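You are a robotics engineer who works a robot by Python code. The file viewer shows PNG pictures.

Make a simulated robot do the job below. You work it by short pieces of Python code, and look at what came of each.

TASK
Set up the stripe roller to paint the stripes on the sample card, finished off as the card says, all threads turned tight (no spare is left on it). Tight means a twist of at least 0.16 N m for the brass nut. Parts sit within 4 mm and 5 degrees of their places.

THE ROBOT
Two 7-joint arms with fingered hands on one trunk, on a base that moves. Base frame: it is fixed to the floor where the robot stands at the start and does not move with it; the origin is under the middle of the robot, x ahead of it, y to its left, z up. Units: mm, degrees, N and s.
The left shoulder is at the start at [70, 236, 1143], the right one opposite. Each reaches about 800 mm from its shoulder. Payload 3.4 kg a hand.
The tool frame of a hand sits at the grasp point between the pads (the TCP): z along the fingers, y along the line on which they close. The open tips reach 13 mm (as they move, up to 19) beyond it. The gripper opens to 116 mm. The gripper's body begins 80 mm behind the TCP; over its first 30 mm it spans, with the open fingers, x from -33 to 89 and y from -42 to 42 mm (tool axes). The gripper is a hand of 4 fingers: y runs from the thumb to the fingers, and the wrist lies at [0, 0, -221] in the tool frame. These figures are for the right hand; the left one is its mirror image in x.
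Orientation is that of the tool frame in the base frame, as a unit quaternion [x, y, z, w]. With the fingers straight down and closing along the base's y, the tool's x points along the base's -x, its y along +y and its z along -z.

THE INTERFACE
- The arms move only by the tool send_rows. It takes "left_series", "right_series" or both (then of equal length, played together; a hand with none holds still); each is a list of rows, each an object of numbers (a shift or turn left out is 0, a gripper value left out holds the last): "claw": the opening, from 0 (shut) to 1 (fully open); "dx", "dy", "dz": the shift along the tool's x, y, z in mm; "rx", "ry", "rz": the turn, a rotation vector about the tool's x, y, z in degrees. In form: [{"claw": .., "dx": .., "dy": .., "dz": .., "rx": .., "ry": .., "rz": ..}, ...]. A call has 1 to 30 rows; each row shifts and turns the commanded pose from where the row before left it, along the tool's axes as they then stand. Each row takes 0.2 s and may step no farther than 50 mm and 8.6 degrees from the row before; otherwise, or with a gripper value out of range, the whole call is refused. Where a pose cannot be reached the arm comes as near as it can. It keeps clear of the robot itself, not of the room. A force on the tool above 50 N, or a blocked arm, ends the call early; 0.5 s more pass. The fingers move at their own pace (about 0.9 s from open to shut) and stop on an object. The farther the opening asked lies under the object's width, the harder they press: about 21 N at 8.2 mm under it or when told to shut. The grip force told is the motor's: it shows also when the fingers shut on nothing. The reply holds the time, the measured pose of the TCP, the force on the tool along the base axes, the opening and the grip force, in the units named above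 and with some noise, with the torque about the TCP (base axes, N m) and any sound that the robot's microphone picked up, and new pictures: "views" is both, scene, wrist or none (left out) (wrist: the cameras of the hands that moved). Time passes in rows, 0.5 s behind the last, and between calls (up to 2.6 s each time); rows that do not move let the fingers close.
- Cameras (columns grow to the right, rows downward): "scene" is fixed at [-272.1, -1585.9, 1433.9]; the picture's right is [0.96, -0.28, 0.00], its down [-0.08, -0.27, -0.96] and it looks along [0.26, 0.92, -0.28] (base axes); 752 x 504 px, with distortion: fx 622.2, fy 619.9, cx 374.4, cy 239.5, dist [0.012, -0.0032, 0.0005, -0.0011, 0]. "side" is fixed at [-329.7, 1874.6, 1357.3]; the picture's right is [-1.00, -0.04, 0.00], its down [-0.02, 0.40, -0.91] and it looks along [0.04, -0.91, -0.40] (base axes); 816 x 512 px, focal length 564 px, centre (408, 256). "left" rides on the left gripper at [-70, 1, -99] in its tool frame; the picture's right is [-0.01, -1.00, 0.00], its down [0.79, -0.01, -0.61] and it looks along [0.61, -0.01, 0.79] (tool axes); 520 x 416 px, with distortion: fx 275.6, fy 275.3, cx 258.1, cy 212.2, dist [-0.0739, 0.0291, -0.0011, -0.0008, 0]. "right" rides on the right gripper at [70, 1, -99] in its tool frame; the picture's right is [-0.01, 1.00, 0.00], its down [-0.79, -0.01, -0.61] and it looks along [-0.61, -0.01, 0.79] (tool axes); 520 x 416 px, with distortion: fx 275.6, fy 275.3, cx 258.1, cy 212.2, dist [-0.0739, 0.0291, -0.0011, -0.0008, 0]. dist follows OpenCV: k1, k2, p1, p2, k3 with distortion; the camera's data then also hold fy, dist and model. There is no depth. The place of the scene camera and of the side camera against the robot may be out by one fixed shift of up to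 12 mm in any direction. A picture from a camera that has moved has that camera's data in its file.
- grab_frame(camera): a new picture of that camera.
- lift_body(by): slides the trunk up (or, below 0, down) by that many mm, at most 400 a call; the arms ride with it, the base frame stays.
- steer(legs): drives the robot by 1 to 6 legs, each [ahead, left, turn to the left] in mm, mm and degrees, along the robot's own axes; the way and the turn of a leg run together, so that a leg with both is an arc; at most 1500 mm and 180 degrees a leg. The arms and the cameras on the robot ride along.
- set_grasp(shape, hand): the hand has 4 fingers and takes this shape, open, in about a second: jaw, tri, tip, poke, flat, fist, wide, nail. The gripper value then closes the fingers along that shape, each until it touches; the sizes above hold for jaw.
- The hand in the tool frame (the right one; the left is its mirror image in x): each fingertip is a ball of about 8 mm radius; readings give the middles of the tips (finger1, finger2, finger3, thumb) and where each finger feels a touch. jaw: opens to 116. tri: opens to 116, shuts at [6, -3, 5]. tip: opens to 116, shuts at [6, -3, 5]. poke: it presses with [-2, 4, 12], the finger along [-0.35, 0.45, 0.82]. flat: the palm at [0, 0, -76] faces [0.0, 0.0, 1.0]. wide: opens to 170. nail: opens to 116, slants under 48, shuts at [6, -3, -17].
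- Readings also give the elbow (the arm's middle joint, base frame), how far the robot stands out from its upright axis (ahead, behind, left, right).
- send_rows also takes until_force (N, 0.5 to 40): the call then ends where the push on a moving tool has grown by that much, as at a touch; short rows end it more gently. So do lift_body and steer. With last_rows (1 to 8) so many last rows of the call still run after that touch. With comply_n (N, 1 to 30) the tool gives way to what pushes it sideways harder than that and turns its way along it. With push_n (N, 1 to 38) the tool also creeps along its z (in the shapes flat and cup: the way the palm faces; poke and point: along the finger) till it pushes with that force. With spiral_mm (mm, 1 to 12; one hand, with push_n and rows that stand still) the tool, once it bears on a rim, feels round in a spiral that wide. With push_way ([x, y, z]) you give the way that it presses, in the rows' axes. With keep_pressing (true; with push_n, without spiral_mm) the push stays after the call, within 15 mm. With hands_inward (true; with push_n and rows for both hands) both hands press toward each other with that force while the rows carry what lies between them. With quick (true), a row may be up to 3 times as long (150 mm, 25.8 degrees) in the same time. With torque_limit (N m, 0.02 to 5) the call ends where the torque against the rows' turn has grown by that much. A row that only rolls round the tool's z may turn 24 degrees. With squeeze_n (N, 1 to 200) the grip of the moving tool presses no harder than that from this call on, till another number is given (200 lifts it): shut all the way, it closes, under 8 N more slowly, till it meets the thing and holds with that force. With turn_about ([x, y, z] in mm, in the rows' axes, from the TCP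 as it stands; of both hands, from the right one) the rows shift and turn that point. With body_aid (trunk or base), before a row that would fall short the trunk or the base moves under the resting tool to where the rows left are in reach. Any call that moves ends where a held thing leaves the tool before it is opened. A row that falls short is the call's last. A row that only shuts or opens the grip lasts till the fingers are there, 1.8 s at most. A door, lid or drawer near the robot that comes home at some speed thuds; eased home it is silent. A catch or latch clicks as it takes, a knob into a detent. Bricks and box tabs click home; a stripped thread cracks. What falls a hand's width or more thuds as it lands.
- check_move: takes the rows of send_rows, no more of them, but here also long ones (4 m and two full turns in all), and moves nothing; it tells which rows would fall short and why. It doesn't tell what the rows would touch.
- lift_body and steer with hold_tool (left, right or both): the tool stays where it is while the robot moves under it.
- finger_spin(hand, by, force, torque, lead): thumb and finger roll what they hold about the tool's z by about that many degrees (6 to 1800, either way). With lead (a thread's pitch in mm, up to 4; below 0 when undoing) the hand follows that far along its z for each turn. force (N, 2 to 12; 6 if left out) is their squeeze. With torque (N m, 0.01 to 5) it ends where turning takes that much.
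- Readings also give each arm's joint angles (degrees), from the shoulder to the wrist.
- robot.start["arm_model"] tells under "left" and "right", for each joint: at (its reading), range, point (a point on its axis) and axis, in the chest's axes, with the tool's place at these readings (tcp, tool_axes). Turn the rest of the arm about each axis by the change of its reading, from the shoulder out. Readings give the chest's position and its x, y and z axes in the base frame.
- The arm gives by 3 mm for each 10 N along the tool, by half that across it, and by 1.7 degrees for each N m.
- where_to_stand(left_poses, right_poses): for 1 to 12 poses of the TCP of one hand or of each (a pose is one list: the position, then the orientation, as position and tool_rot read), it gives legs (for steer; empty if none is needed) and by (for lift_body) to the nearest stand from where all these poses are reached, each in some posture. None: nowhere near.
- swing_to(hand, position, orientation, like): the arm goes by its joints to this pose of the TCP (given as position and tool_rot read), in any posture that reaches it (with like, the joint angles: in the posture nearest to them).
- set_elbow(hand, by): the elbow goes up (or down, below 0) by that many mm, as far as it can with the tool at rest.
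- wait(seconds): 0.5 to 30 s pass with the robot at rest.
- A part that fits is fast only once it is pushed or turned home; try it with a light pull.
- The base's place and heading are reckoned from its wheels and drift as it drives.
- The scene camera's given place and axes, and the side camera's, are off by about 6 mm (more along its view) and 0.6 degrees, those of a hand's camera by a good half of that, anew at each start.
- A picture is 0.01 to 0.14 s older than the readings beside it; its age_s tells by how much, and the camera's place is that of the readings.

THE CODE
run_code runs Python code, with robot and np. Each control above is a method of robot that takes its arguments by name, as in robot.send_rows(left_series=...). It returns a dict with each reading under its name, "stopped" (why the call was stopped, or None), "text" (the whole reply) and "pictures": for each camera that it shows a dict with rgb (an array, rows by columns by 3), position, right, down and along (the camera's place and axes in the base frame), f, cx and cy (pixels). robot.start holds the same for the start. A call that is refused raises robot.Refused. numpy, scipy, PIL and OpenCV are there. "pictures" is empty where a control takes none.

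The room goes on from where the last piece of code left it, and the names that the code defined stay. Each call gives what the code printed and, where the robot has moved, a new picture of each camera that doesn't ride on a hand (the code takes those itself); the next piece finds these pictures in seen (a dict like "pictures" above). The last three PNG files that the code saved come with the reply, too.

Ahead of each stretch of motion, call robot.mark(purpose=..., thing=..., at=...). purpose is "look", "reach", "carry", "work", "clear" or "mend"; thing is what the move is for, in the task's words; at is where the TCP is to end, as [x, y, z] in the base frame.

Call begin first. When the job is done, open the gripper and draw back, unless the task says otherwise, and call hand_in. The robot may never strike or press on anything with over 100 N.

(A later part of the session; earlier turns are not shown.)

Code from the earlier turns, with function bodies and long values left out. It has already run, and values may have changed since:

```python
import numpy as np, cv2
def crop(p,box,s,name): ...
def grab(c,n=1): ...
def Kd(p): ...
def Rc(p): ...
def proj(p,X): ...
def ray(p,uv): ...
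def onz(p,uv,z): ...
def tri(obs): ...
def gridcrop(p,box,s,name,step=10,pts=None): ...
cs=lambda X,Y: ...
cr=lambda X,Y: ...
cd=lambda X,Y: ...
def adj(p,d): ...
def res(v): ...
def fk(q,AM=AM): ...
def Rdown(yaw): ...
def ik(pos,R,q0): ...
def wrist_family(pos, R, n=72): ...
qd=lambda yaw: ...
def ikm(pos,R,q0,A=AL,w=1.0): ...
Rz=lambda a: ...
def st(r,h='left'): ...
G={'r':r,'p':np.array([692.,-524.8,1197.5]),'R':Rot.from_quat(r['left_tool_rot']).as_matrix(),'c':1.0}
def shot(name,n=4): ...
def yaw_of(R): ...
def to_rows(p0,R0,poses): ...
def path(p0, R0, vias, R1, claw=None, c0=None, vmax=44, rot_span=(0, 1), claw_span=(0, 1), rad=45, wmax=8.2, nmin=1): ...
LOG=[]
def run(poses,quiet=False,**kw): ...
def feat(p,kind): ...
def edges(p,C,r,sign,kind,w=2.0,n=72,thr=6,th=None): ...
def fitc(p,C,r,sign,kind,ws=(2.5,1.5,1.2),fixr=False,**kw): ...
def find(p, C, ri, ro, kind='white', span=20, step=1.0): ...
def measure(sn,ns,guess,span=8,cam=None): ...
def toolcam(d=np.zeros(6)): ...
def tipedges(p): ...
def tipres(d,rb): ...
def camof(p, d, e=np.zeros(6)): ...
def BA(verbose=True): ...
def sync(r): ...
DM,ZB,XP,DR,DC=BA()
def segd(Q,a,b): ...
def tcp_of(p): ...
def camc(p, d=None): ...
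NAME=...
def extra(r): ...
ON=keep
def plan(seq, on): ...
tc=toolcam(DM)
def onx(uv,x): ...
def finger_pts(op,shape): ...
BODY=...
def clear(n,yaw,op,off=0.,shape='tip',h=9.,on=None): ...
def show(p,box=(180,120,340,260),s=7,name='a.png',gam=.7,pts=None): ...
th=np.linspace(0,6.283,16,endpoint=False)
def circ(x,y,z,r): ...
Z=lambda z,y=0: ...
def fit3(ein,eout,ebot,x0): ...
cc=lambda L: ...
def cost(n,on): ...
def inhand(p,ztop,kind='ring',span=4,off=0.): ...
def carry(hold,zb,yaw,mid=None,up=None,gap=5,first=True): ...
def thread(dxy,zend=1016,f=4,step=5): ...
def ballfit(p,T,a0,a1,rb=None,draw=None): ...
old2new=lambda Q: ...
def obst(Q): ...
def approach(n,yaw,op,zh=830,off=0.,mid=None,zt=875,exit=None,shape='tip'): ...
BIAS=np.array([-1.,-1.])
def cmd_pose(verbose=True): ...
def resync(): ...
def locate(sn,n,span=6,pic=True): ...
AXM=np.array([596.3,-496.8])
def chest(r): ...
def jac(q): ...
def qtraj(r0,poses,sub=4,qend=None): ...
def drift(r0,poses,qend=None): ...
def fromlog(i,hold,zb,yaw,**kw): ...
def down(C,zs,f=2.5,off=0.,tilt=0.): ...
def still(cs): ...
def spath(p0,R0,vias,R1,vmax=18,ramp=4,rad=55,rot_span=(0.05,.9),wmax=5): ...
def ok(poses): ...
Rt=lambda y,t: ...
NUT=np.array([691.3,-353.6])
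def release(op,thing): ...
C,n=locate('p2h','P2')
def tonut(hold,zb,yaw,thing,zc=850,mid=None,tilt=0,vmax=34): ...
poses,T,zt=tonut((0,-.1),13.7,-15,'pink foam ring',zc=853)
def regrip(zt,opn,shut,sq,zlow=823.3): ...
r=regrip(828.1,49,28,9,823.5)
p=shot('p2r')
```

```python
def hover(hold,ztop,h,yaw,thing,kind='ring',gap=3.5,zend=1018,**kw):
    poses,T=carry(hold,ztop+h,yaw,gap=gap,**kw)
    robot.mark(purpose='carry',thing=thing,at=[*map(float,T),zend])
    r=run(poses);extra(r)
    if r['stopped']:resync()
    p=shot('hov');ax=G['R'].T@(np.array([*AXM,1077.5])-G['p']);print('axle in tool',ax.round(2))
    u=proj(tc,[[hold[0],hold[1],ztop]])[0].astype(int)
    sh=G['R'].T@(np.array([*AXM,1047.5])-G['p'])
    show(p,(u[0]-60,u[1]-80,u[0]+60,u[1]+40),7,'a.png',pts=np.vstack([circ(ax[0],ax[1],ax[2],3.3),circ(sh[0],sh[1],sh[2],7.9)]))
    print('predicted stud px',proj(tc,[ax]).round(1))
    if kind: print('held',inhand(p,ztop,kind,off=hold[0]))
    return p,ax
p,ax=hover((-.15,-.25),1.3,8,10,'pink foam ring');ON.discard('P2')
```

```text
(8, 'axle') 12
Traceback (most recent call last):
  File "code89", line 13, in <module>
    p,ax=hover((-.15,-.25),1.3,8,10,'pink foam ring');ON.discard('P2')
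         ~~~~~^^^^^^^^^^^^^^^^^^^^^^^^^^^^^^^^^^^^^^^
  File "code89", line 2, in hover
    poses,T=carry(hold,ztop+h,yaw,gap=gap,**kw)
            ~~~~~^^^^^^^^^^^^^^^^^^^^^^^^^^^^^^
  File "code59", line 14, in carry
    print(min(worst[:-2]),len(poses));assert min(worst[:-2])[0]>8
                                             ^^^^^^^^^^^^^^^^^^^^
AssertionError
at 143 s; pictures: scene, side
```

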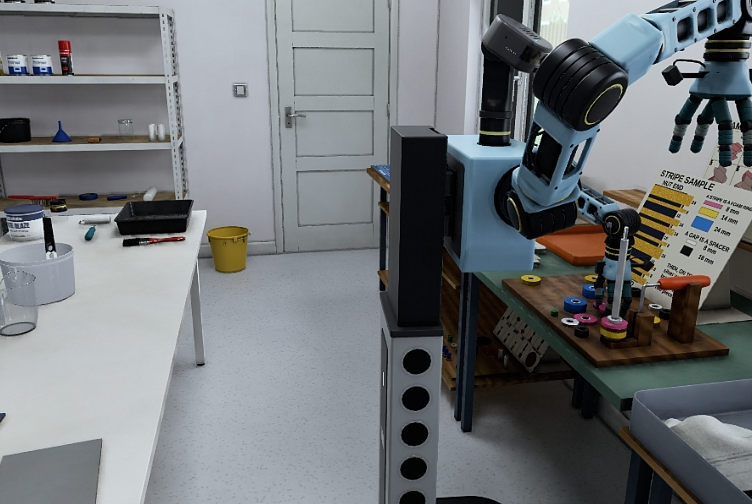

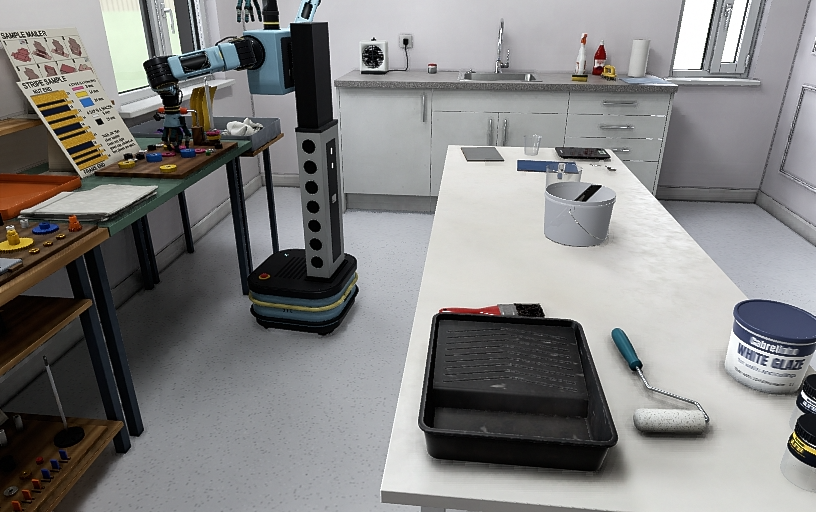

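```python
def carry(hold,zb,yaw,mid=None,up=None,gap=5,first=True,op=40,shape='tip',crest=27):
    R=Rdown(yaw);T=AXM-(R@[hold[0],hold[1],0])[:2];p0=G['p'].copy();zh=1077.5+zb
    d=(np.array(mid[-1][:2]) if mid else p0[:2])-T;L=np.linalg.norm(d);pre=T+d/L*min(105,L)
    f=[(p0+[0,0,7],G['R'],None)] if first else []
    v=[[p0[0],p0[1],up or 885]]+(mid or [])+[[*pre,zh+crest+2],[*T,zh+crest],[*T,zh+gap]]
    poses=f+path(f[0][0] if first else p0,G['R'],v,R,rot_span=(.08,.85),rad=55,vmax=46)
    ok(poses)
    worst=[]
    for q,Rq,c in poses:
        B=np.vstack([finger_pts(op,shape),BODY]);Q=q+B[:,:3]@Rq.T;o=obst(Q);o.pop('stack')
        worst.append(min((round(float((v-B[:,3]).min())),k) for k,v in o.items()))
    print(min(worst[:-2]),len(poses),[q.round().tolist() for q,_,_ in poses[-4:]]);assert min(worst[:-2])[0]>8
    return poses,T
p,ax=hover((-.15,-.25),1.3,8,10,'pink foam ring');ON.discard('P2')
```

```text
(15, 'axle') 12 [[634.0, -439.0, 1114.0], [611.0, -475.0, 1112.0], [597.0, -495.0, 1100.0], [596.0, -497.0, 1090.0]]
t 146.4 stop None pos [ 596.1 -497.8 1090.8] rpy [ 0.1 -0.1  9.9] F [0.0, -1.1, 0.0] T [0.02, -0.01, 0.01] open 38.5 grip 9.1
   err [-0.  -1.2  0.5] elbow [613.2, -197.2, 1263.4] q [105.6, 21.2, -82.4, 108.2, -72.1, 97.8, 19.0]
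    ['left_fingertips: [[-18.8, 24.7, 3.9], [19.4, 28.1, 4.2], [19.3, -26.4, 5.8], [-18.7, -27.8, 4.5]]', 'left_touch: [[-15.4, 21.4, 3.4], [17.7, 23.7, 5.9], [17.6, -22.5, 5.4], [-14.6, -23.6, 3.6]]']
axle in tool [-0.15 -0.25 12.8 ]
predicted stud px [[261.7 181.1]]
held [[0.13, -0.4, 1.3, 11.31, 72]]
at 146 s; pictures: scene, side, a.png
```

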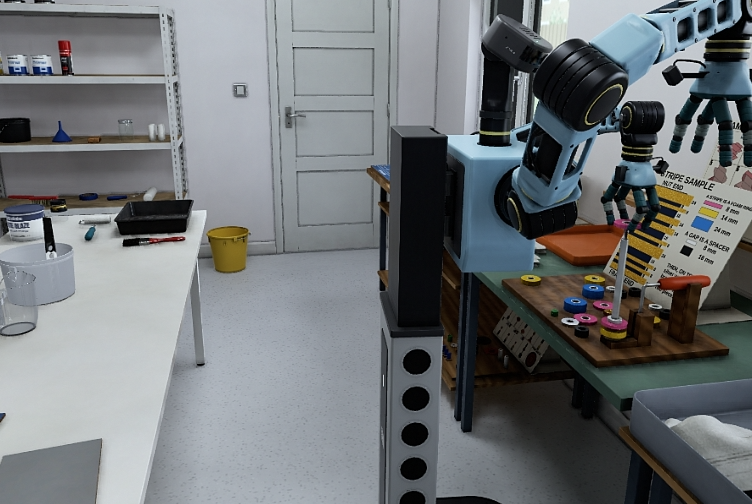

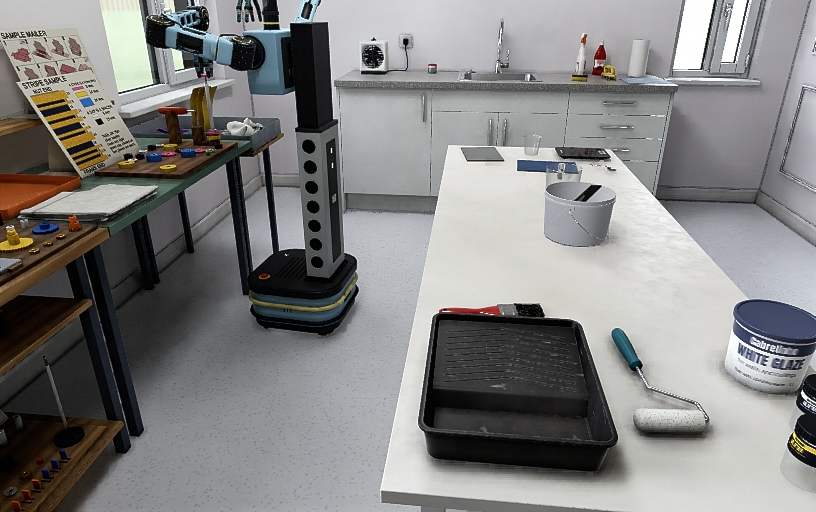

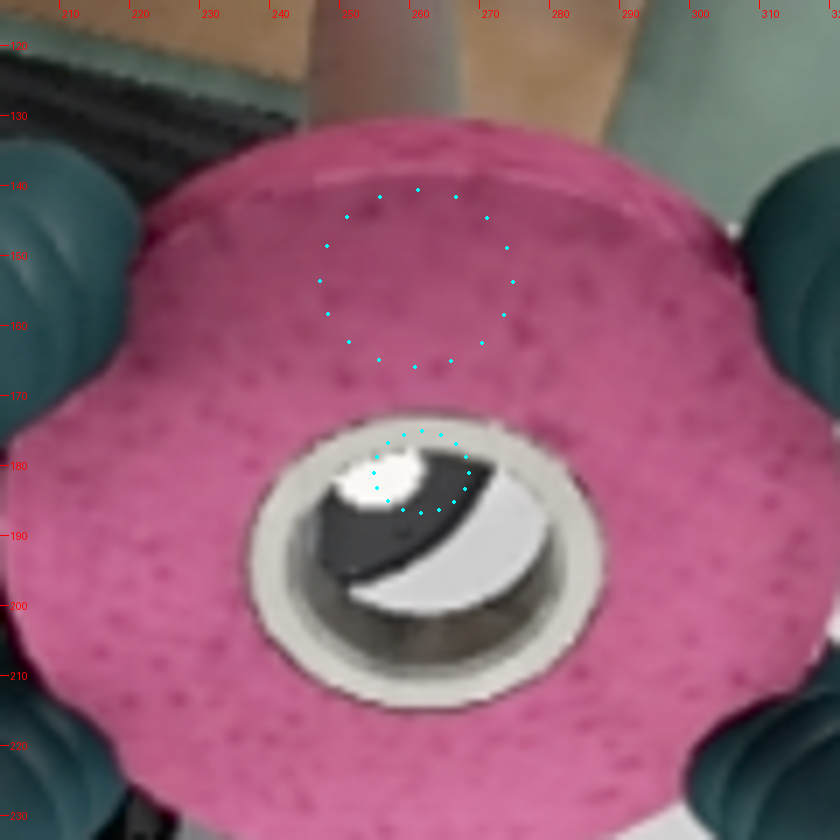

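```python
p=shot('hov2');show(p,(200,113,320,233),7,'a.png',pts=circ(ax[0],ax[1],ax[2],3.3))
print(onz(tc,np.array([[255.3,180.3]]),ax[2]))
print(G['r']['chest position'],G['r']['chest axes'],G['r']['robot x, y, heading'])
for p_,R_,r_ in LOG[-12:]:print(r_['clock'],r_['chest position'],r_['robot x, y, heading'],np.round(np.array(r_['left_position'])-p_,1))
print(cmd_pose()[0])
```

```text
[[-0.55620031  2.85192542 12.8       ]]
[243.8, -446.8, 1188.6] [[0.9847, -0.1742, -0.0019], [0.1742, 0.9847, 0.0009], [0.0017, -0.0012, 1.0]] [243.4, -444.7, -10.0]
117.5 [242.7, -446.7, 1191.1] [243.4, -444.7, -10.0] [-2.2  0.1  3. ]
120.7 [242.6, -446.8, 1191.2] [243.4, -444.7, -10.0] [0.9 0.5 0.2]
123.5 [242.8, -446.5, 1189.4] [243.4, -444.7, -10.0] [-0.2  0.3 -0.9]
127.3 [242.9, -446.7, 1189.4] [243.4, -444.7, -10.0] [ 0.9 -0.1  0.5]
128.6 [242.7, -446.7, 1189.4] [243.4, -444.7, -10.0] [ 0.9 -0.1  0.5]
132.3 [241.9, -444.4, 1191.5] [243.4, -444.7, -10.0] [ 0.8  0.9 -0.4]
134.2 [242.1, -444.4, 1191.5] [243.4, -444.7, -10.0] [1.1 0.  5.1]
135.7 [241.5, -444.8, 1191.6] [243.4, -444.7, -10.0] [ 0.5  0.4 -0.2]
139.3 [242.6, -444.9, 1188.3] [243.4, -444.7, -10.0] [ 0.9  0.9 -0. ]
140.9 [242.5, -444.9, 1188.3] [243.4, -444.7, -10.0] [0.2 0.2 2. ]
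143.4 [242.6, -445.0, 1188.3] [243.4, -444.7, -10.0] [ 1.  -0.1 -1. ]
146.4 [243.8, -446.8, 1188.6] [243.4, -444.7, -10.0] [-0.  -1.2  0.5]
cmd [ 596.43 -496.04 1089.98] [ 0.06 -0.08 10.06] rms 0.14 was [ 596.1 -496.6 1090.3]
[ 596.43168543 -496.0358599  1089.98032467]
at 146 s; pictures: scene, side, a.png
```

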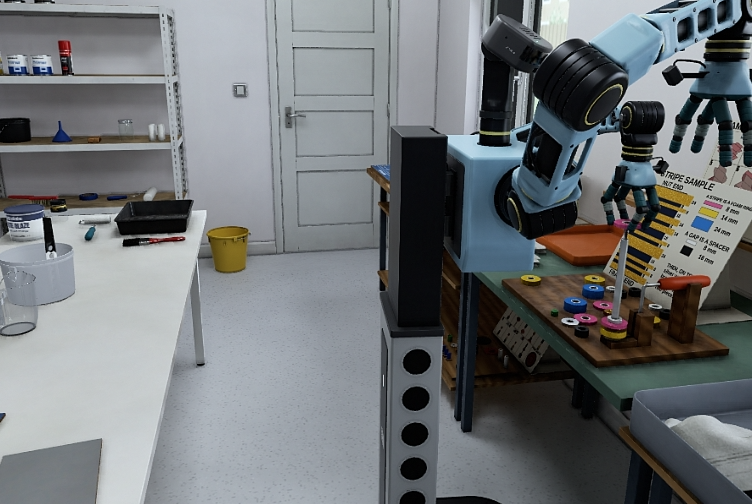

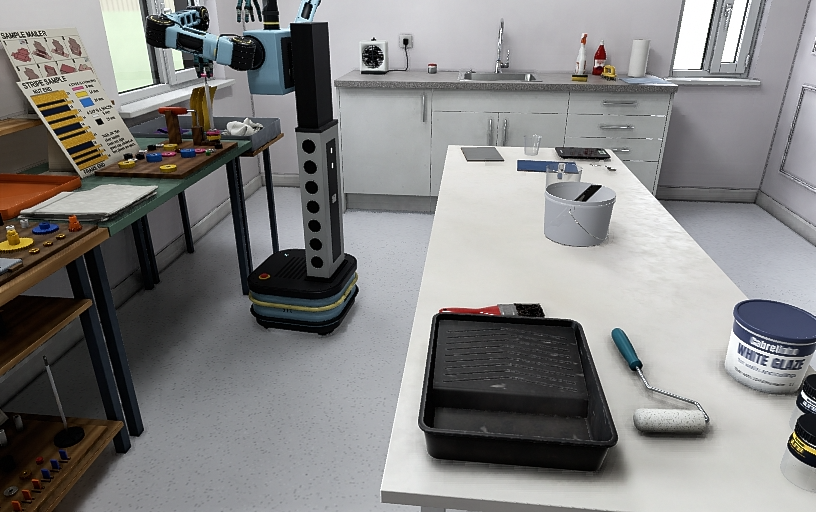

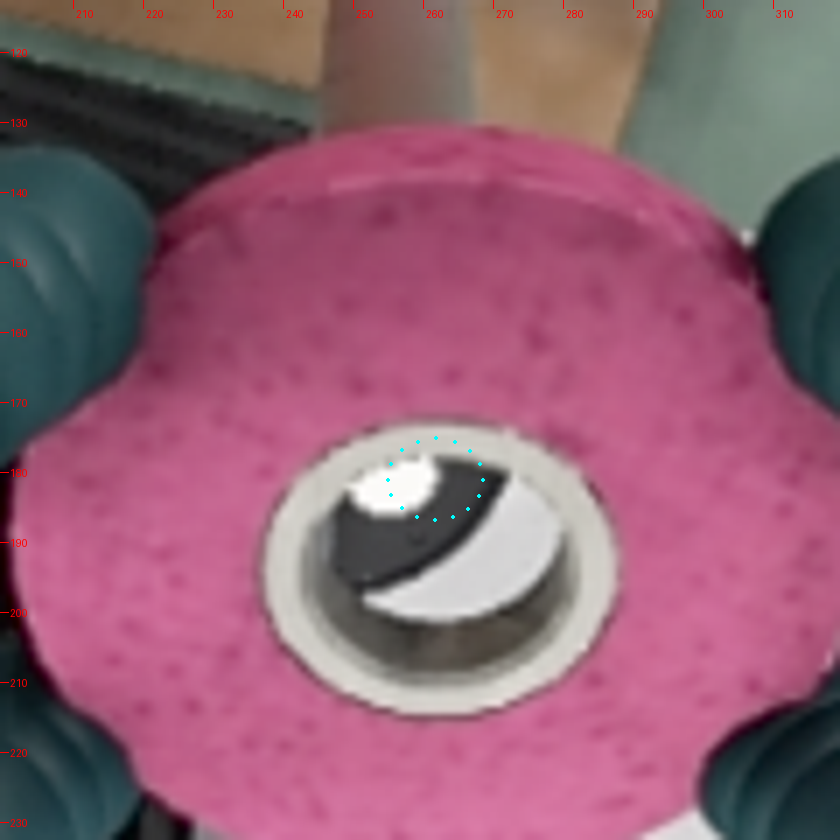

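```python
r=thread((-.6,3.2),zend=1064,f=3)
def look2(hold,ztop):
    p=shot('mid');zt=G['p'][2]-1077.5;u=proj(tc,[[hold[0],hold[1],zt]])[0].astype(int)
    show(p,(u[0]-45,u[1]-60,u[0]+45,u[1]+30),9,'a.png',pts=np.vstack([circ(hold[0],hold[1],zt,3.3),circ(hold[0],hold[1],ztop,8.4)]))
    print('pred',proj(tc,[[hold[0],hold[1],zt]]).round(1),'zt',zt);return p,zt
p,zt=look2((.1,-.4),1.3)
```

```text
t 148.2 stop None pos [ 596.3 -494.4 1063.4] rpy [-0.  -0.1  9.9] F [-0.7, 0.4, -0.5] T [-0.02, -0.01, -0.01] open 38.1 grip 8.9
   err [ 0.2 -1.1 -0.6] elbow [616.8, -187.6, 1247.7] q [103.1, 22.8, -84.6, 111.3, -75.1, 95.3, 19.7]
    ['left_fingertips: [[-18.8, 24.7, 3.9], [19.4, 28.1, 4.2], [19.3, -26.4, 5.8], [-18.7, -27.8, 4.5]]', 'left_touch: [[-16.1, 21.1, 3.8], [17.1, 23.1, 4.8], [16.9, -23.4, 5.0], [-14.6, -23.2, 4.4]]']
pred [[262.9 215.2]] zt -13.5
at 148 s; pictures: scene, side, a.png
```

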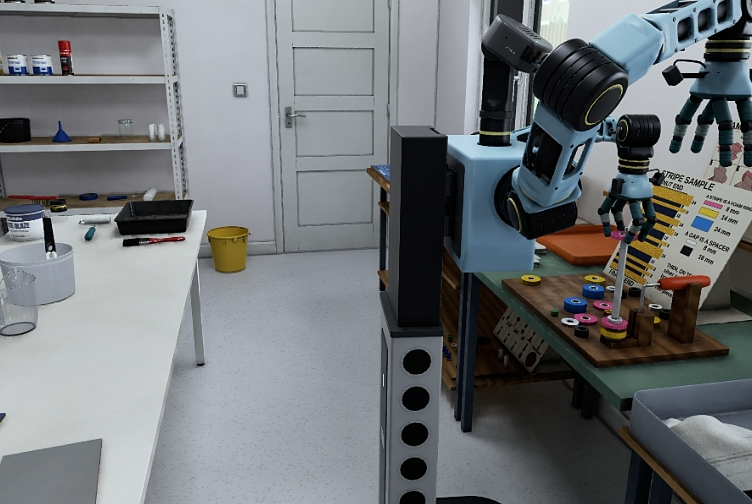

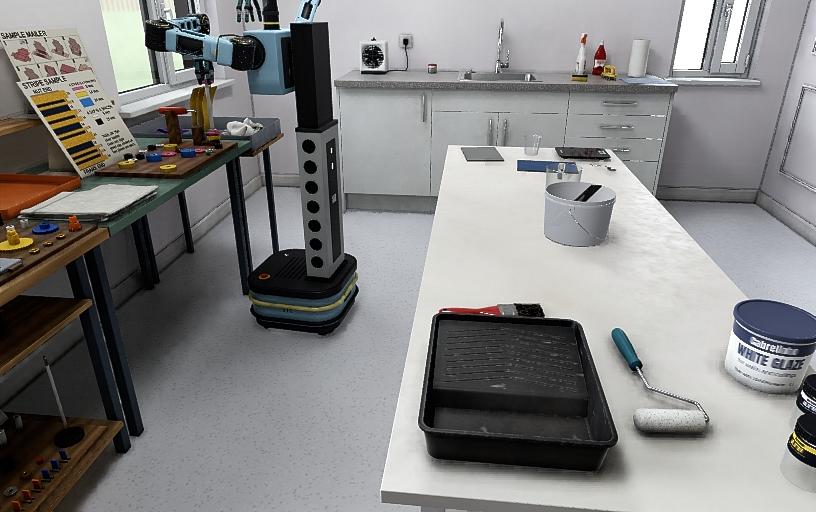

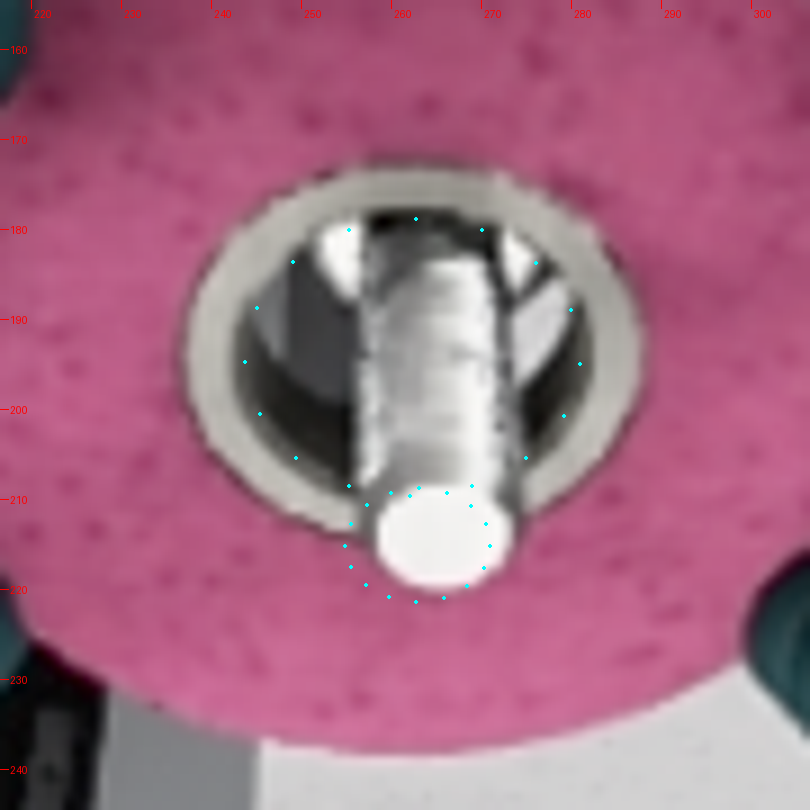

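```python
from scipy.ndimage import map_coordinates
def studfit(p,c0,zt,span=4.):
    # bright flat end of the stud: disc of r 3.0 brighter than its surround
    F=p['rgb'].astype(float).min(2);g=np.arange(-span,span+.01,.1);D=np.array([(c0[0]+a,c0[1]+b,zt) for a in g for b in g])
    t=np.linspace(0,2*np.pi,20,endpoint=False);U=np.c_[np.cos(t),np.sin(t),0*t]
    def m(r):
        uv=proj(tc,(D[:,None]+U*r).reshape(-1,3));return map_coordinates(F,[uv[:,1],uv[:,0]],order=1).reshape(len(D),-1)
    a=np.hstack([m(2.6),m(1.5)]);sc=a.mean(1)-a.std(1)-.7*m(3.5).mean(1);k=np.argmax(sc)
    return D[k],round(a[k].mean()),round(a[k].std(),1)
s=studfit(p,(0,0),zt);print(s,onz(tc,np.array([[265.7,214.2]]),zt))
r=thread(s[0][:2]-np.array([.1,-.4]),zend=1018,f=4)
if r['stopped']:resync()
p=shot('h4');show(p,(160,60,360,300),3,'a.png')
```

```text
(array([ -0.5,  -1.6, -13.5]), 231, np.float64(4.1)) [[ -0.40861543  -1.52866657 -13.5       ]]
t 150.8 stop None pos [ 596.2 -495.3 1017.4] rpy [ 0.1 -0.1  9.9] F [-1.0, 0.3, -0.1] T [0.03, 0.03, 0.02] open 37.9 grip 9.1
   err [-0.7 -0.9 -0.6] elbow [619.9, -193.0, 1229.6] q [99.0, 23.0, -88.8, 113.1, -80.7, 91.1, 20.2]
    ['left_fingertips: [[-18.8, 24.7, 3.9], [19.4, 28.1, 4.2], [19.3, -26.4, 5.8], [-18.7, -27.8, 4.5]]', 'left_touch: [[-15.7, 20.6, 3.8], [17.4, 22.7, 4.8], [17.0, -22.8, 5.1], [-15.2, -22.7, 4.1]]']
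at 151 s; pictures: scene, side, a.png
```

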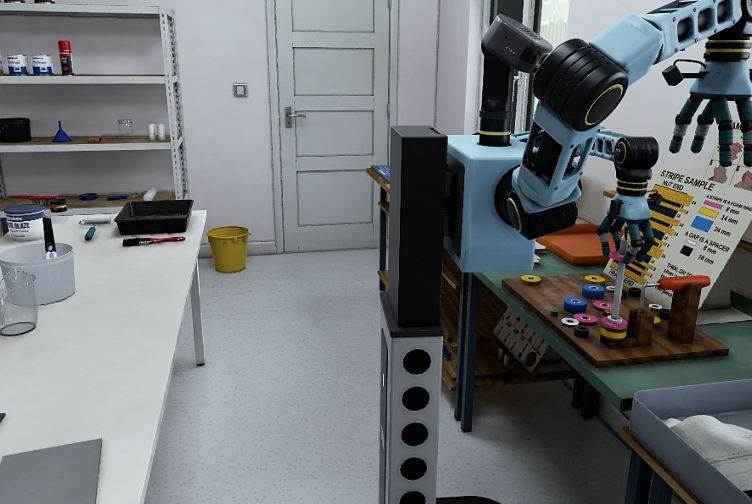

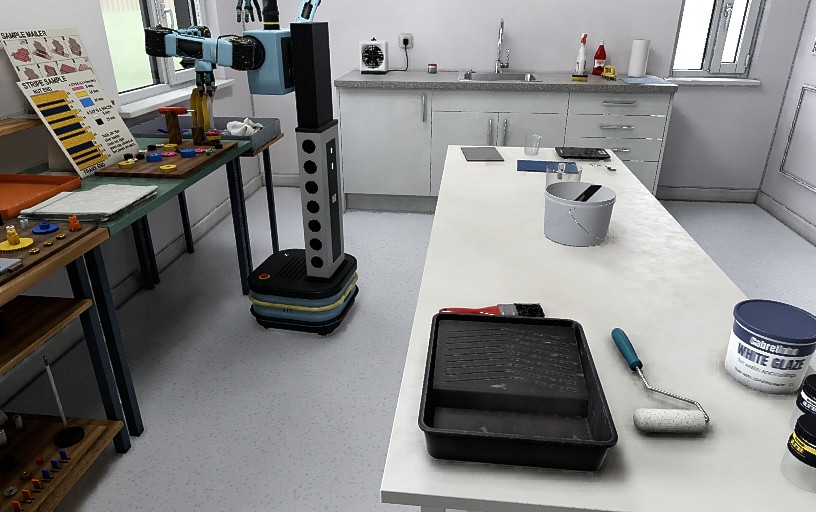

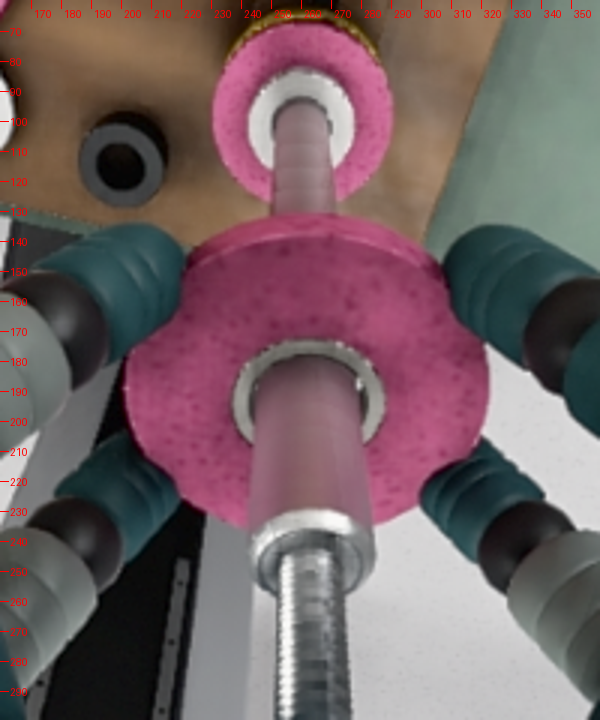

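```python
for n in ('K4','K2','K3'):
  for y in range(-40,100,10):
    print(n,y,'4f',clear(n,y,27,h=12),'near',clear(n,y,40,off=-19,h=12))
```

```text
K4 -40 4f ((2.5, 'W5'), (25.5, 'post2')) near ((-5.4, 'Y4'), (31.7, 'post2'))
K4 -30 4f ((4.9, 'W5'), (27.8, 'post2')) near ((-9.9, 'Y4'), (28.2, 'post2'))
K4 -20 4f ((7.4, 'Y4'), (26.3, 'card')) near ((-11.0, 'Y4'), (27.4, 'post2'))
K4 -10 4f ((10.2, 'Y4'), (24.2, 'card')) near ((-9.4, 'Y4'), (25.9, 'post2'))
K4 0 4f ((7.9, 'W4'), (24.0, 'card')) near ((-4.1, 'Y4'), (18.9, 'post2'))
K4 10 4f ((4.6, 'W4'), (25.9, 'card')) near ((-2.8, 'Y4'), (15.3, 'post2'))
K4 20 4f ((2.6, 'W4'), (29.8, 'card')) near ((-2.5, 'Y4'), (15.9, 'post2'))
K4 30 4f ((1.8, 'W5'), (31.2, 'card')) near ((-5.0, 'W5'), (20.5, 'post2'))
K4 40 4f ((2.1, 'W5'), (29.6, 'card')) near ((-8.7, 'Y4'), (27.7, 'post2'))
K4 50 4f ((4.1, 'W5'), (26.6, 'card')) near ((-11.0, 'Y4'), (32.2, 'post2'))
K4 60 4f ((6.1, 'Y4'), (25.1, 'card')) near ((-10.4, 'Y4'), (28.1, 'post2'))
K4 70 4f ((5.8, 'Y4'), (25.0, 'card')) near ((-6.1, 'Y4'), (27.2, 'post2'))
K4 80 4f ((6.8, 'Y4'), (26.5, 'card')) near ((-4.6, 'W5'), (26.8, 'card'))
K4 90 4f ((9.3, 'Y4'), (26.8, 'card')) near ((-5.0, 'W5'), (24.1, 'card'))
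K2 -40 4f ((-6.9, 'K3'), (61.8, 'card')) near ((-5.9, 'B2'), (72.3, 'card'))
K2 -30 4f ((-3.9, 'K3'), (61.2, 'card')) near ((-3.5, 'B2'), (76.1, 'card'))
K2 -20 4f ((0.1, 'K3'), (57.1, 'card')) near ((-2.9, 'W3'), (73.6, 'card'))
K2 -10 4f ((4.7, 'K3'), (54.9, 'card')) near ((-4.2, 'B2'), (72.0, 'card'))
K2 0 4f ((3.4, 'W3'), (54.7, 'card')) near ((-7.7, 'B2'), (71.9, 'card'))
K2 10 4f ((-0.5, 'W3'), (56.6, 'card')) near ((-12.3, 'B2'), (73.3, 'card'))
K2 20 4f ((-3.1, 'W3'), (60.5, 'card')) near ((-12.8, 'B2'), (76.2, 'card'))
K2 30 4f ((-4.1, 'W3'), (61.9, 'card')) near ((-10.1, 'B2'), (72.8, 'card'))
K2 40 4f ((-6.1, 'K3'), (60.3, 'card')) near ((-5.1, 'B2'), (69.4, 'card'))
K2 50 4f ((-7.8, 'K3'), (57.4, 'card')) near ((2.5, 'B2'), (66.2, 'card'))
K2 60 4f ((-7.1, 'K3'), (55.8, 'card')) near ((1.7, 'K3'), (62.0, 'card'))
K2 70 4f ((-5.1, 'K3'), (55.7, 'card')) near ((-2.8, 'K3'), (59.0, 'card'))
K2 80 4f ((-1.2, 'K3'), (57.2, 'card')) near ((-5.9, 'K3'), (57.5, 'card'))
K2 90 4f ((3.7, 'K3'), (57.5, 'card')) near ((-7.3, 'K3'), (54.8, 'card'))
K3 -40 4f ((-6.9, 'K2'), (19.7, 'card')) near ((-15.0, 'K2'), (30.2, 'card'))
K3 -30 4f ((-3.9, 'K2'), (19.1, 'card')) near ((-15.0, 'K2'), (34.0, 'card'))
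K3 -20 4f ((0.1, 'K2'), (15.0, 'card')) near ((-14.0, 'K2'), (31.5, 'card'))
K3 -10 4f ((4.7, 'K2'), (12.8, 'card')) near ((-15.0, 'K2'), (29.9, 'card'))
K3 0 4f ((6.7, 'W3'), (12.7, 'card')) near ((-13.7, 'K2'), (29.8, 'card'))
K3 10 4f ((6.3, 'K2'), (14.6, 'card')) near ((-15.0, 'K2'), (31.2, 'card'))
K3 20 4f ((1.5, 'K2'), (18.4, 'card')) near ((-15.0, 'K2'), (34.1, 'card'))
K3 30 4f ((-2.6, 'K2'), (19.8, 'card')) near ((-15.0, 'K2'), (30.7, 'card'))
K3 40 4f ((-6.1, 'K2'), (18.3, 'card')) near ((-15.0, 'K2'), (27.3, 'card'))
K3 50 4f ((-7.8, 'K2'), (15.3, 'card')) near ((-14.9, 'K2'), (24.2, 'card'))
K3 60 4f ((-7.1, 'K2'), (13.7, 'card')) near ((-7.6, 'K2'), (19.9, 'card'))
K3 70 4f ((-5.1, 'K2'), (13.7, 'card')) near ((-2.8, 'K2'), (17.0, 'card'))
K3 80 4f ((-1.2, 'K2'), (15.1, 'card')) near ((-5.9, 'K2'), (15.4, 'card'))
K3 90 4f ((3.7, 'K2'), (15.4, 'card')) near ((-7.3, 'K2'), (12.7, 'card'))
at 151 s; pictures: none, as the robot has not moved
```

```python
def approach(n,yaw,op,zh=830,off=0.,mid=None,zt=875,exit=None,shape='tip',cs=(.25,.7),rs=(.22,.9),dry=False,c0=None,rise=6,minc=2):
    T=XP[n][:2]+BIAS-(Rdown(yaw)@[off,0,0])[:2];p0=G['p'].copy();out=-G['R'][:,0]*[1,1,0]
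    if not dry:robot.mark(purpose='reach',thing=NAME[n[0]],at=[*map(float,T),792 if shape=='nail' else 814])
    ax=G['R'].T@(np.array([*AXM,0])-p0*[1,1,0])
    v=[p0+out*(exit or 92-ax[0])+[0,0,rise]]+(mid or [])+[[*T,zt],[*T,zh]]
    poses=path(p0,G['R'],v,Rdown(yaw),claw=op/116,c0=G['c'] if c0 is None else c0/116,rot_span=rs,claw_span=cs,rad=45)
    ok(poses)
    worst=[]
    for q,Rq,c in poses:
        B=np.vstack([finger_pts(c*116,shape if c*116<55 else 'tip'),BODY]);Q=q+B[:,:3]@Rq.T;o=obst(Q);o.pop('stack')
        worst.append(min((round(float((v-B[:,3]).min())),k) for k,v in o.items()))
    print(worst if dry else min(worst),len(poses))
    if dry:print([q.round().tolist() for q,_,_ in poses])
    else:assert min(worst)[0]>minc
    return poses
poses=approach('K4',-10,28,zh=840,zt=900,mid=[[775,-415,990]],dry=True,c0=52)
```

```text
[(10, 'axle'), (21, 'axle'), (47, 'handle'), (41, 'handle'), (45, 'handle'), (44, 'post2'), (29, 'post2'), (24, 'post2'), (25, 'post2'), (25, 'post2')] 10
[[614.0, -491.0, 1019.0], [653.0, -484.0, 1022.0], [694.0, -470.0, 1018.0], [730.0, -447.0, 1007.0], [763.0, -424.0, 990.0], [791.0, -409.0, 960.0], [810.0, -402.0, 921.0], [821.0, -398.0, 879.0], [822.0, -397.0, 851.0], [822.0, -397.0, 840.0]]
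at 151 s; pictures: scene, side
```

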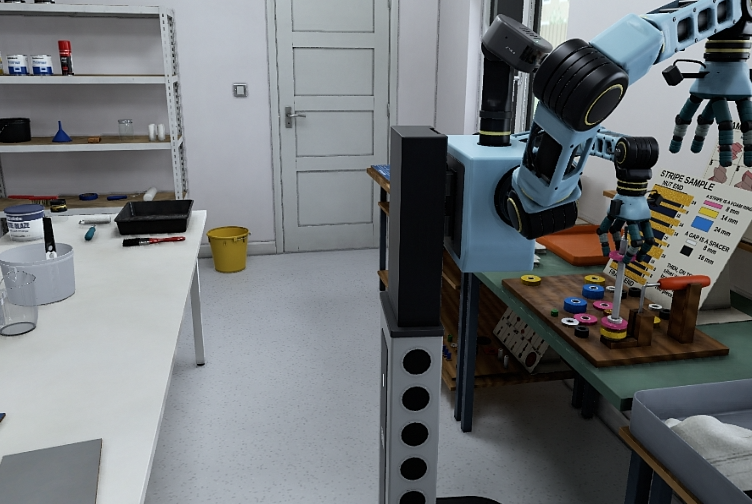

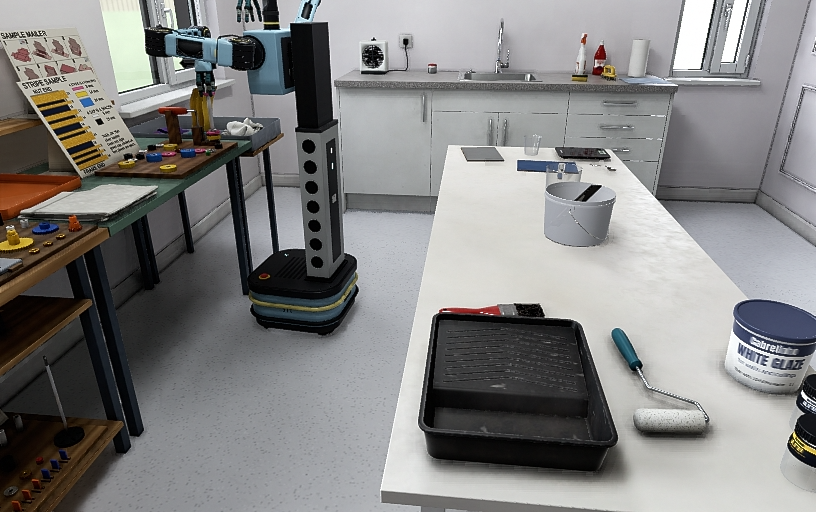

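```python
r=release(52,'pink foam ring')
assert not any(r.get('left_touch') or [])
poses=approach('K4',-10,28,zh=840,zt=900,mid=[[775,-415,990]])
r=run(poses);extra(r)
C,n=locate('k4h','K4')
```

```text
['left_fingertips: [[-19.7, 33.8, 3.8], [19.1, 34.4, 4.4], [19.0, -34.0, 4.3], [-18.6, -34.2, 4.2]]', 'heard: thud']
(5, 'axle') 10
t 154.5 stop None pos [ 823.5 -396.2  840. ] rpy [ 0.2  0.1 -9.8] F [-0.3, -0.2, 0.0] T [0.02, 0.0, 0.03] open 26.9 grip 0.2
   err [1.4 1.  0. ] elbow [619.5, -183.8, 1139.3] q [80.0, 24.5, -97.8, 65.6, -93.7, 75.7, -47.7]
    ['left_fingertips: [[-19.4, 22.8, 5.2], [19.0, 21.0, 4.1], [19.0, -21.9, 5.1], [-18.3, -21.5, 4.6]]']
K4 seen [ 823.2 -397.1  817.7] 8.99 72 8.99 72 shift [ 0.  -0.9] in tool [-1.   0.3 22.3]
at 154 s; pictures: scene, side, b.png, a.png
```

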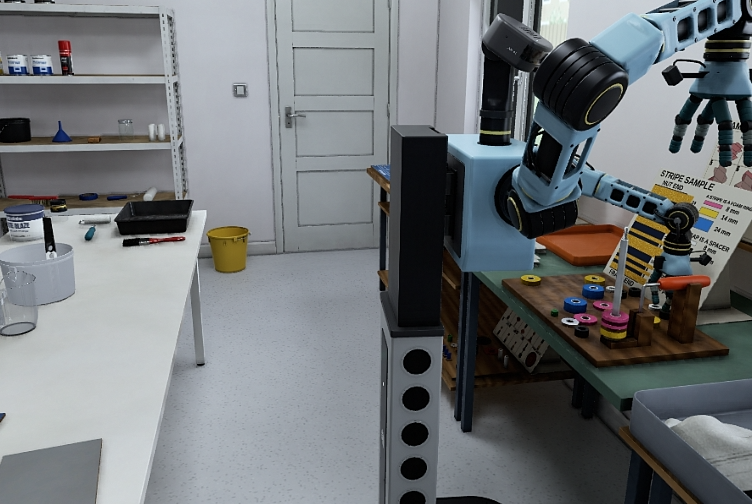

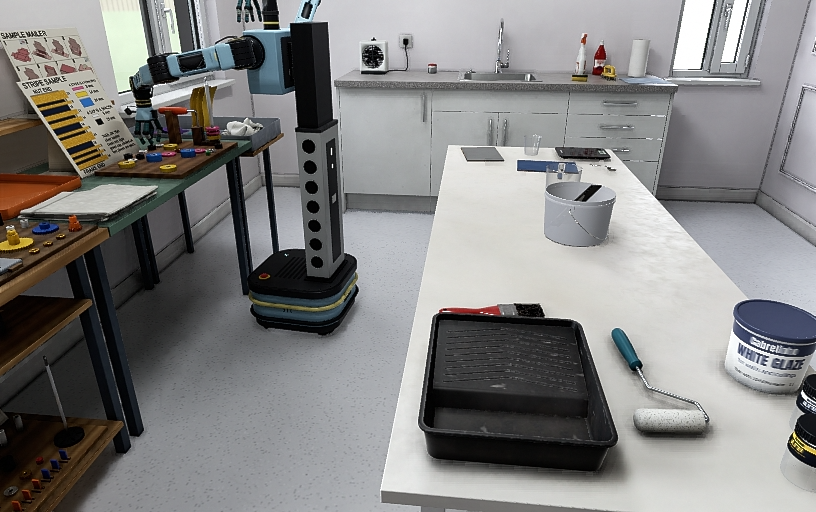

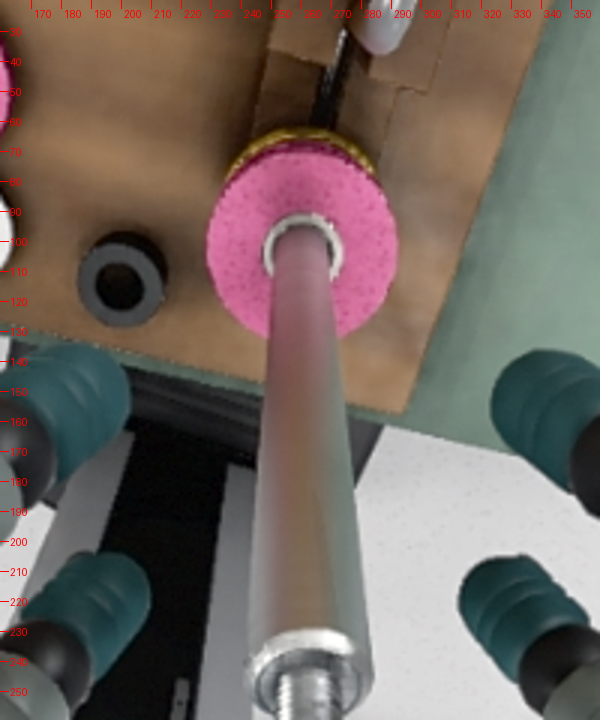

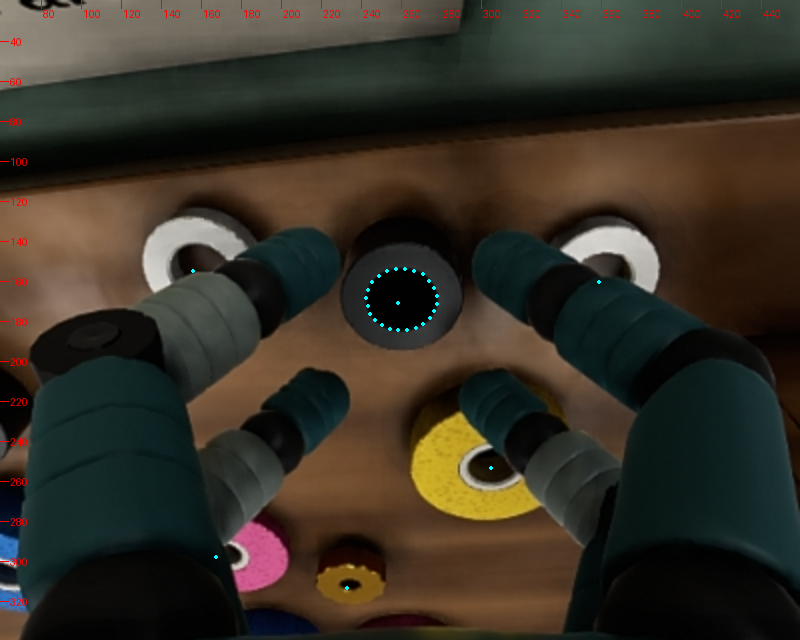

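```python
r=down(C,(834,829,824,820,817,816),f=2.5);extra(r)
assert not r['stopped']
r=run(still([0,None,None]),squeeze_n=9);extra(r)
p=shot('k4g');show(p,(160,80,360,260),4,'a.png',gam=.5)
def inK(p,ztop,off=0.):
    c=camc(p);C=p['cp']+p['cR']@[off,0,ztop];C=find(c,C,9.5,14.5,'K',span=4);f=fitc(c,C,9,1,'K',thr=3)
    return (p['cR'].T@(f['C']-p['cp'])).round(2).tolist()+[round(float(f['r']),2),f['n']] if f else None
for z_ in (-3,-2,-1):print(inK(p,z_))
```

```text
t 156.2 stop None pos [ 823.  -396.3  816.4] rpy [  0.4  -0.1 -10. ] F [-0.9, 0.0, 0.6] T [-0.02, -0.03, 0.03] open 26.9 grip 0.1
   err [-0.2  0.6  0.4] elbow [617.5, -189.1, 1129.3] q [77.6, 23.3, -98.4, 63.1, -94.6, 73.3, -48.5]
    ['left_fingertips: [[-19.4, 22.8, 5.2], [19.0, 21.0, 4.1], [19.0, -21.9, 5.1], [-18.3, -21.5, 4.6]]']
t 157.8 stop None pos [ 822.8 -396.4  816.1] rpy [  0.3   0.  -10.1] F [0.1, -0.1, -0.2] T [0.01, 0.0, 0.02] open 0.0 grip 6.5
   err [-0.4  0.5  0.1] elbow [617.5, -189.1, 1129.3] q [77.6, 23.3, -98.4, 63.1, -94.6, 73.3, -48.5]
    ['left_fingertips: [[-18.9, 7.8, 4.6], [18.4, 2.8, 1.7], [19.0, -5.8, 3.1], [-19.5, -4.2, 4.6]]', 'left_touch: [-, [13.7, 2.8, 7.8], [13.6, -4.9, 6.7], [-17.2, -2.0, 6.0]]']
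[-2.12, -1.36, -3.0, 9.13, 72]
[-1.44, -1.4, -2.0, 9.22, 72]
[-0.75, -1.44, -1.0, 9.31, 72]
at 158 s; pictures: scene, side, a.png
```

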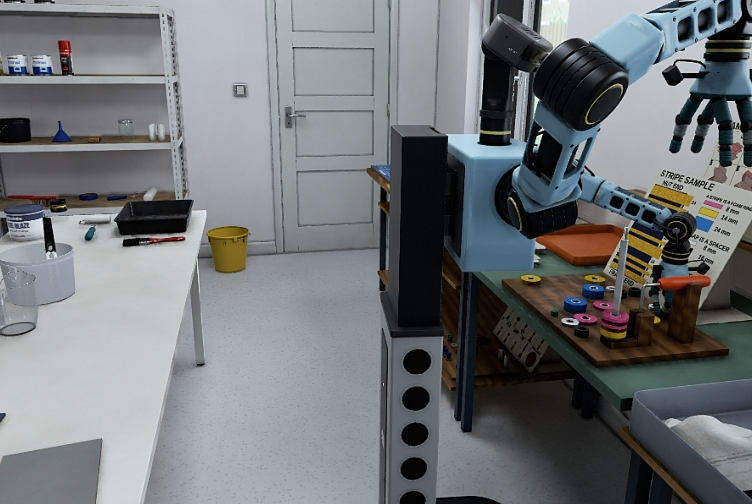

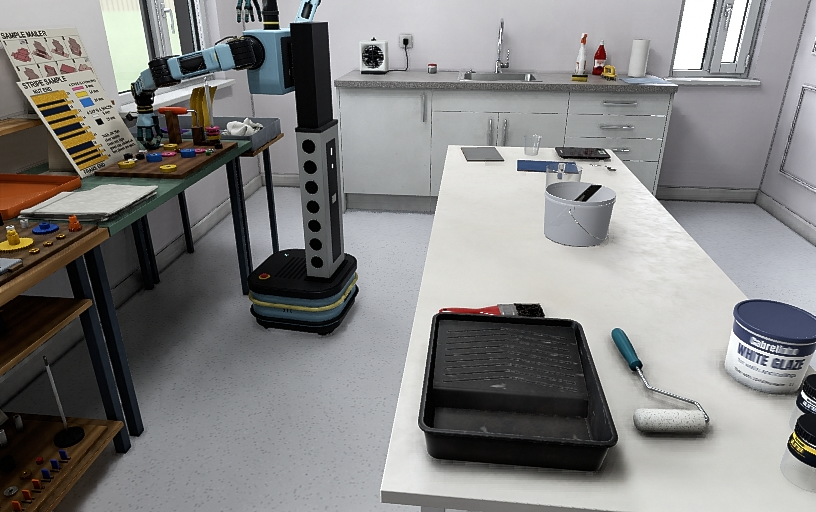

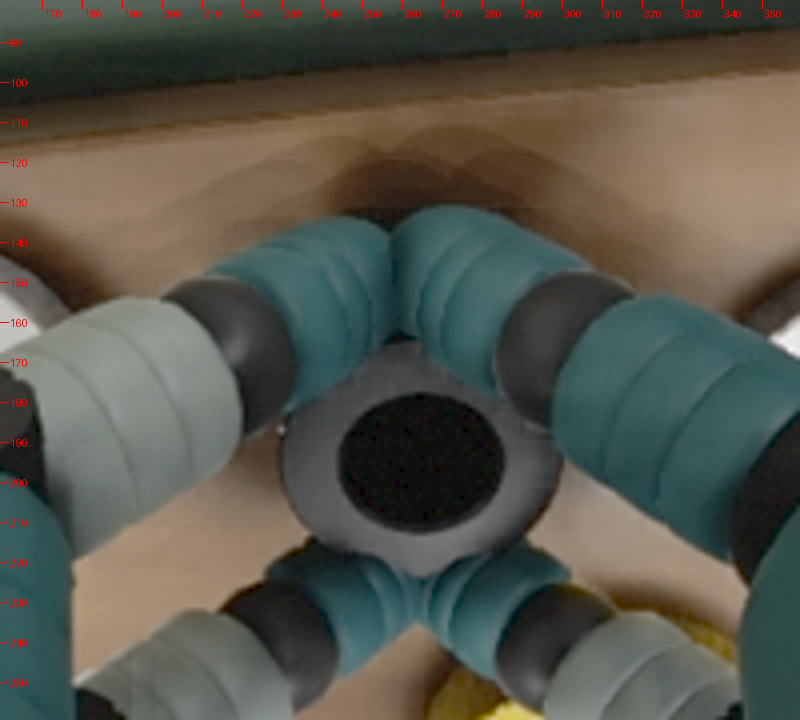

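```python
robot.mark(purpose='carry',thing='black spacer',at=[596.3,-496.8,1018])
p0=G['p'].copy()
r=run([(p0+[0,0,z],G['R'],None) for z in (4,11,19)]);extra(r)
p=shot('k4l');show(p,(160,80,360,260),4,'a.png',gam=.5)
for z_ in (-3,-2,-1):print(inK(p,z_))
```

```text
t 158.9 stop None pos [ 822.6 -395.8  835.4] rpy [  0.3   0.  -10.1] F [-0.3, -0.9, 0.5] T [-0.02, 0.04, 0.01] open 0.0 grip 6.2
   err [-0.6  1.1  0.4] elbow [616.6, -184.7, 1138.4] q [79.5, 24.4, -97.7, 65.4, -94.1, 75.2, -47.7]
    ['left_fingertips: [[-18.9, 7.8, 4.6], [19.2, 3.1, 3.3], [19.0, -5.8, 3.1], [-19.5, -4.2, 4.6]]', 'left_touch: [-, [14.4, 1.8, 7.3], [13.8, -5.0, 6.2], [-17.4, -0.9, 5.6]]']
[-2.52, -1.23, -3.0, 9.31, 71]
[-1.84, -1.27, -2.0, 9.41, 71]
[-1.16, -1.31, -1.0, 9.5, 71]
at 159 s; pictures: scene, side, a.png
```

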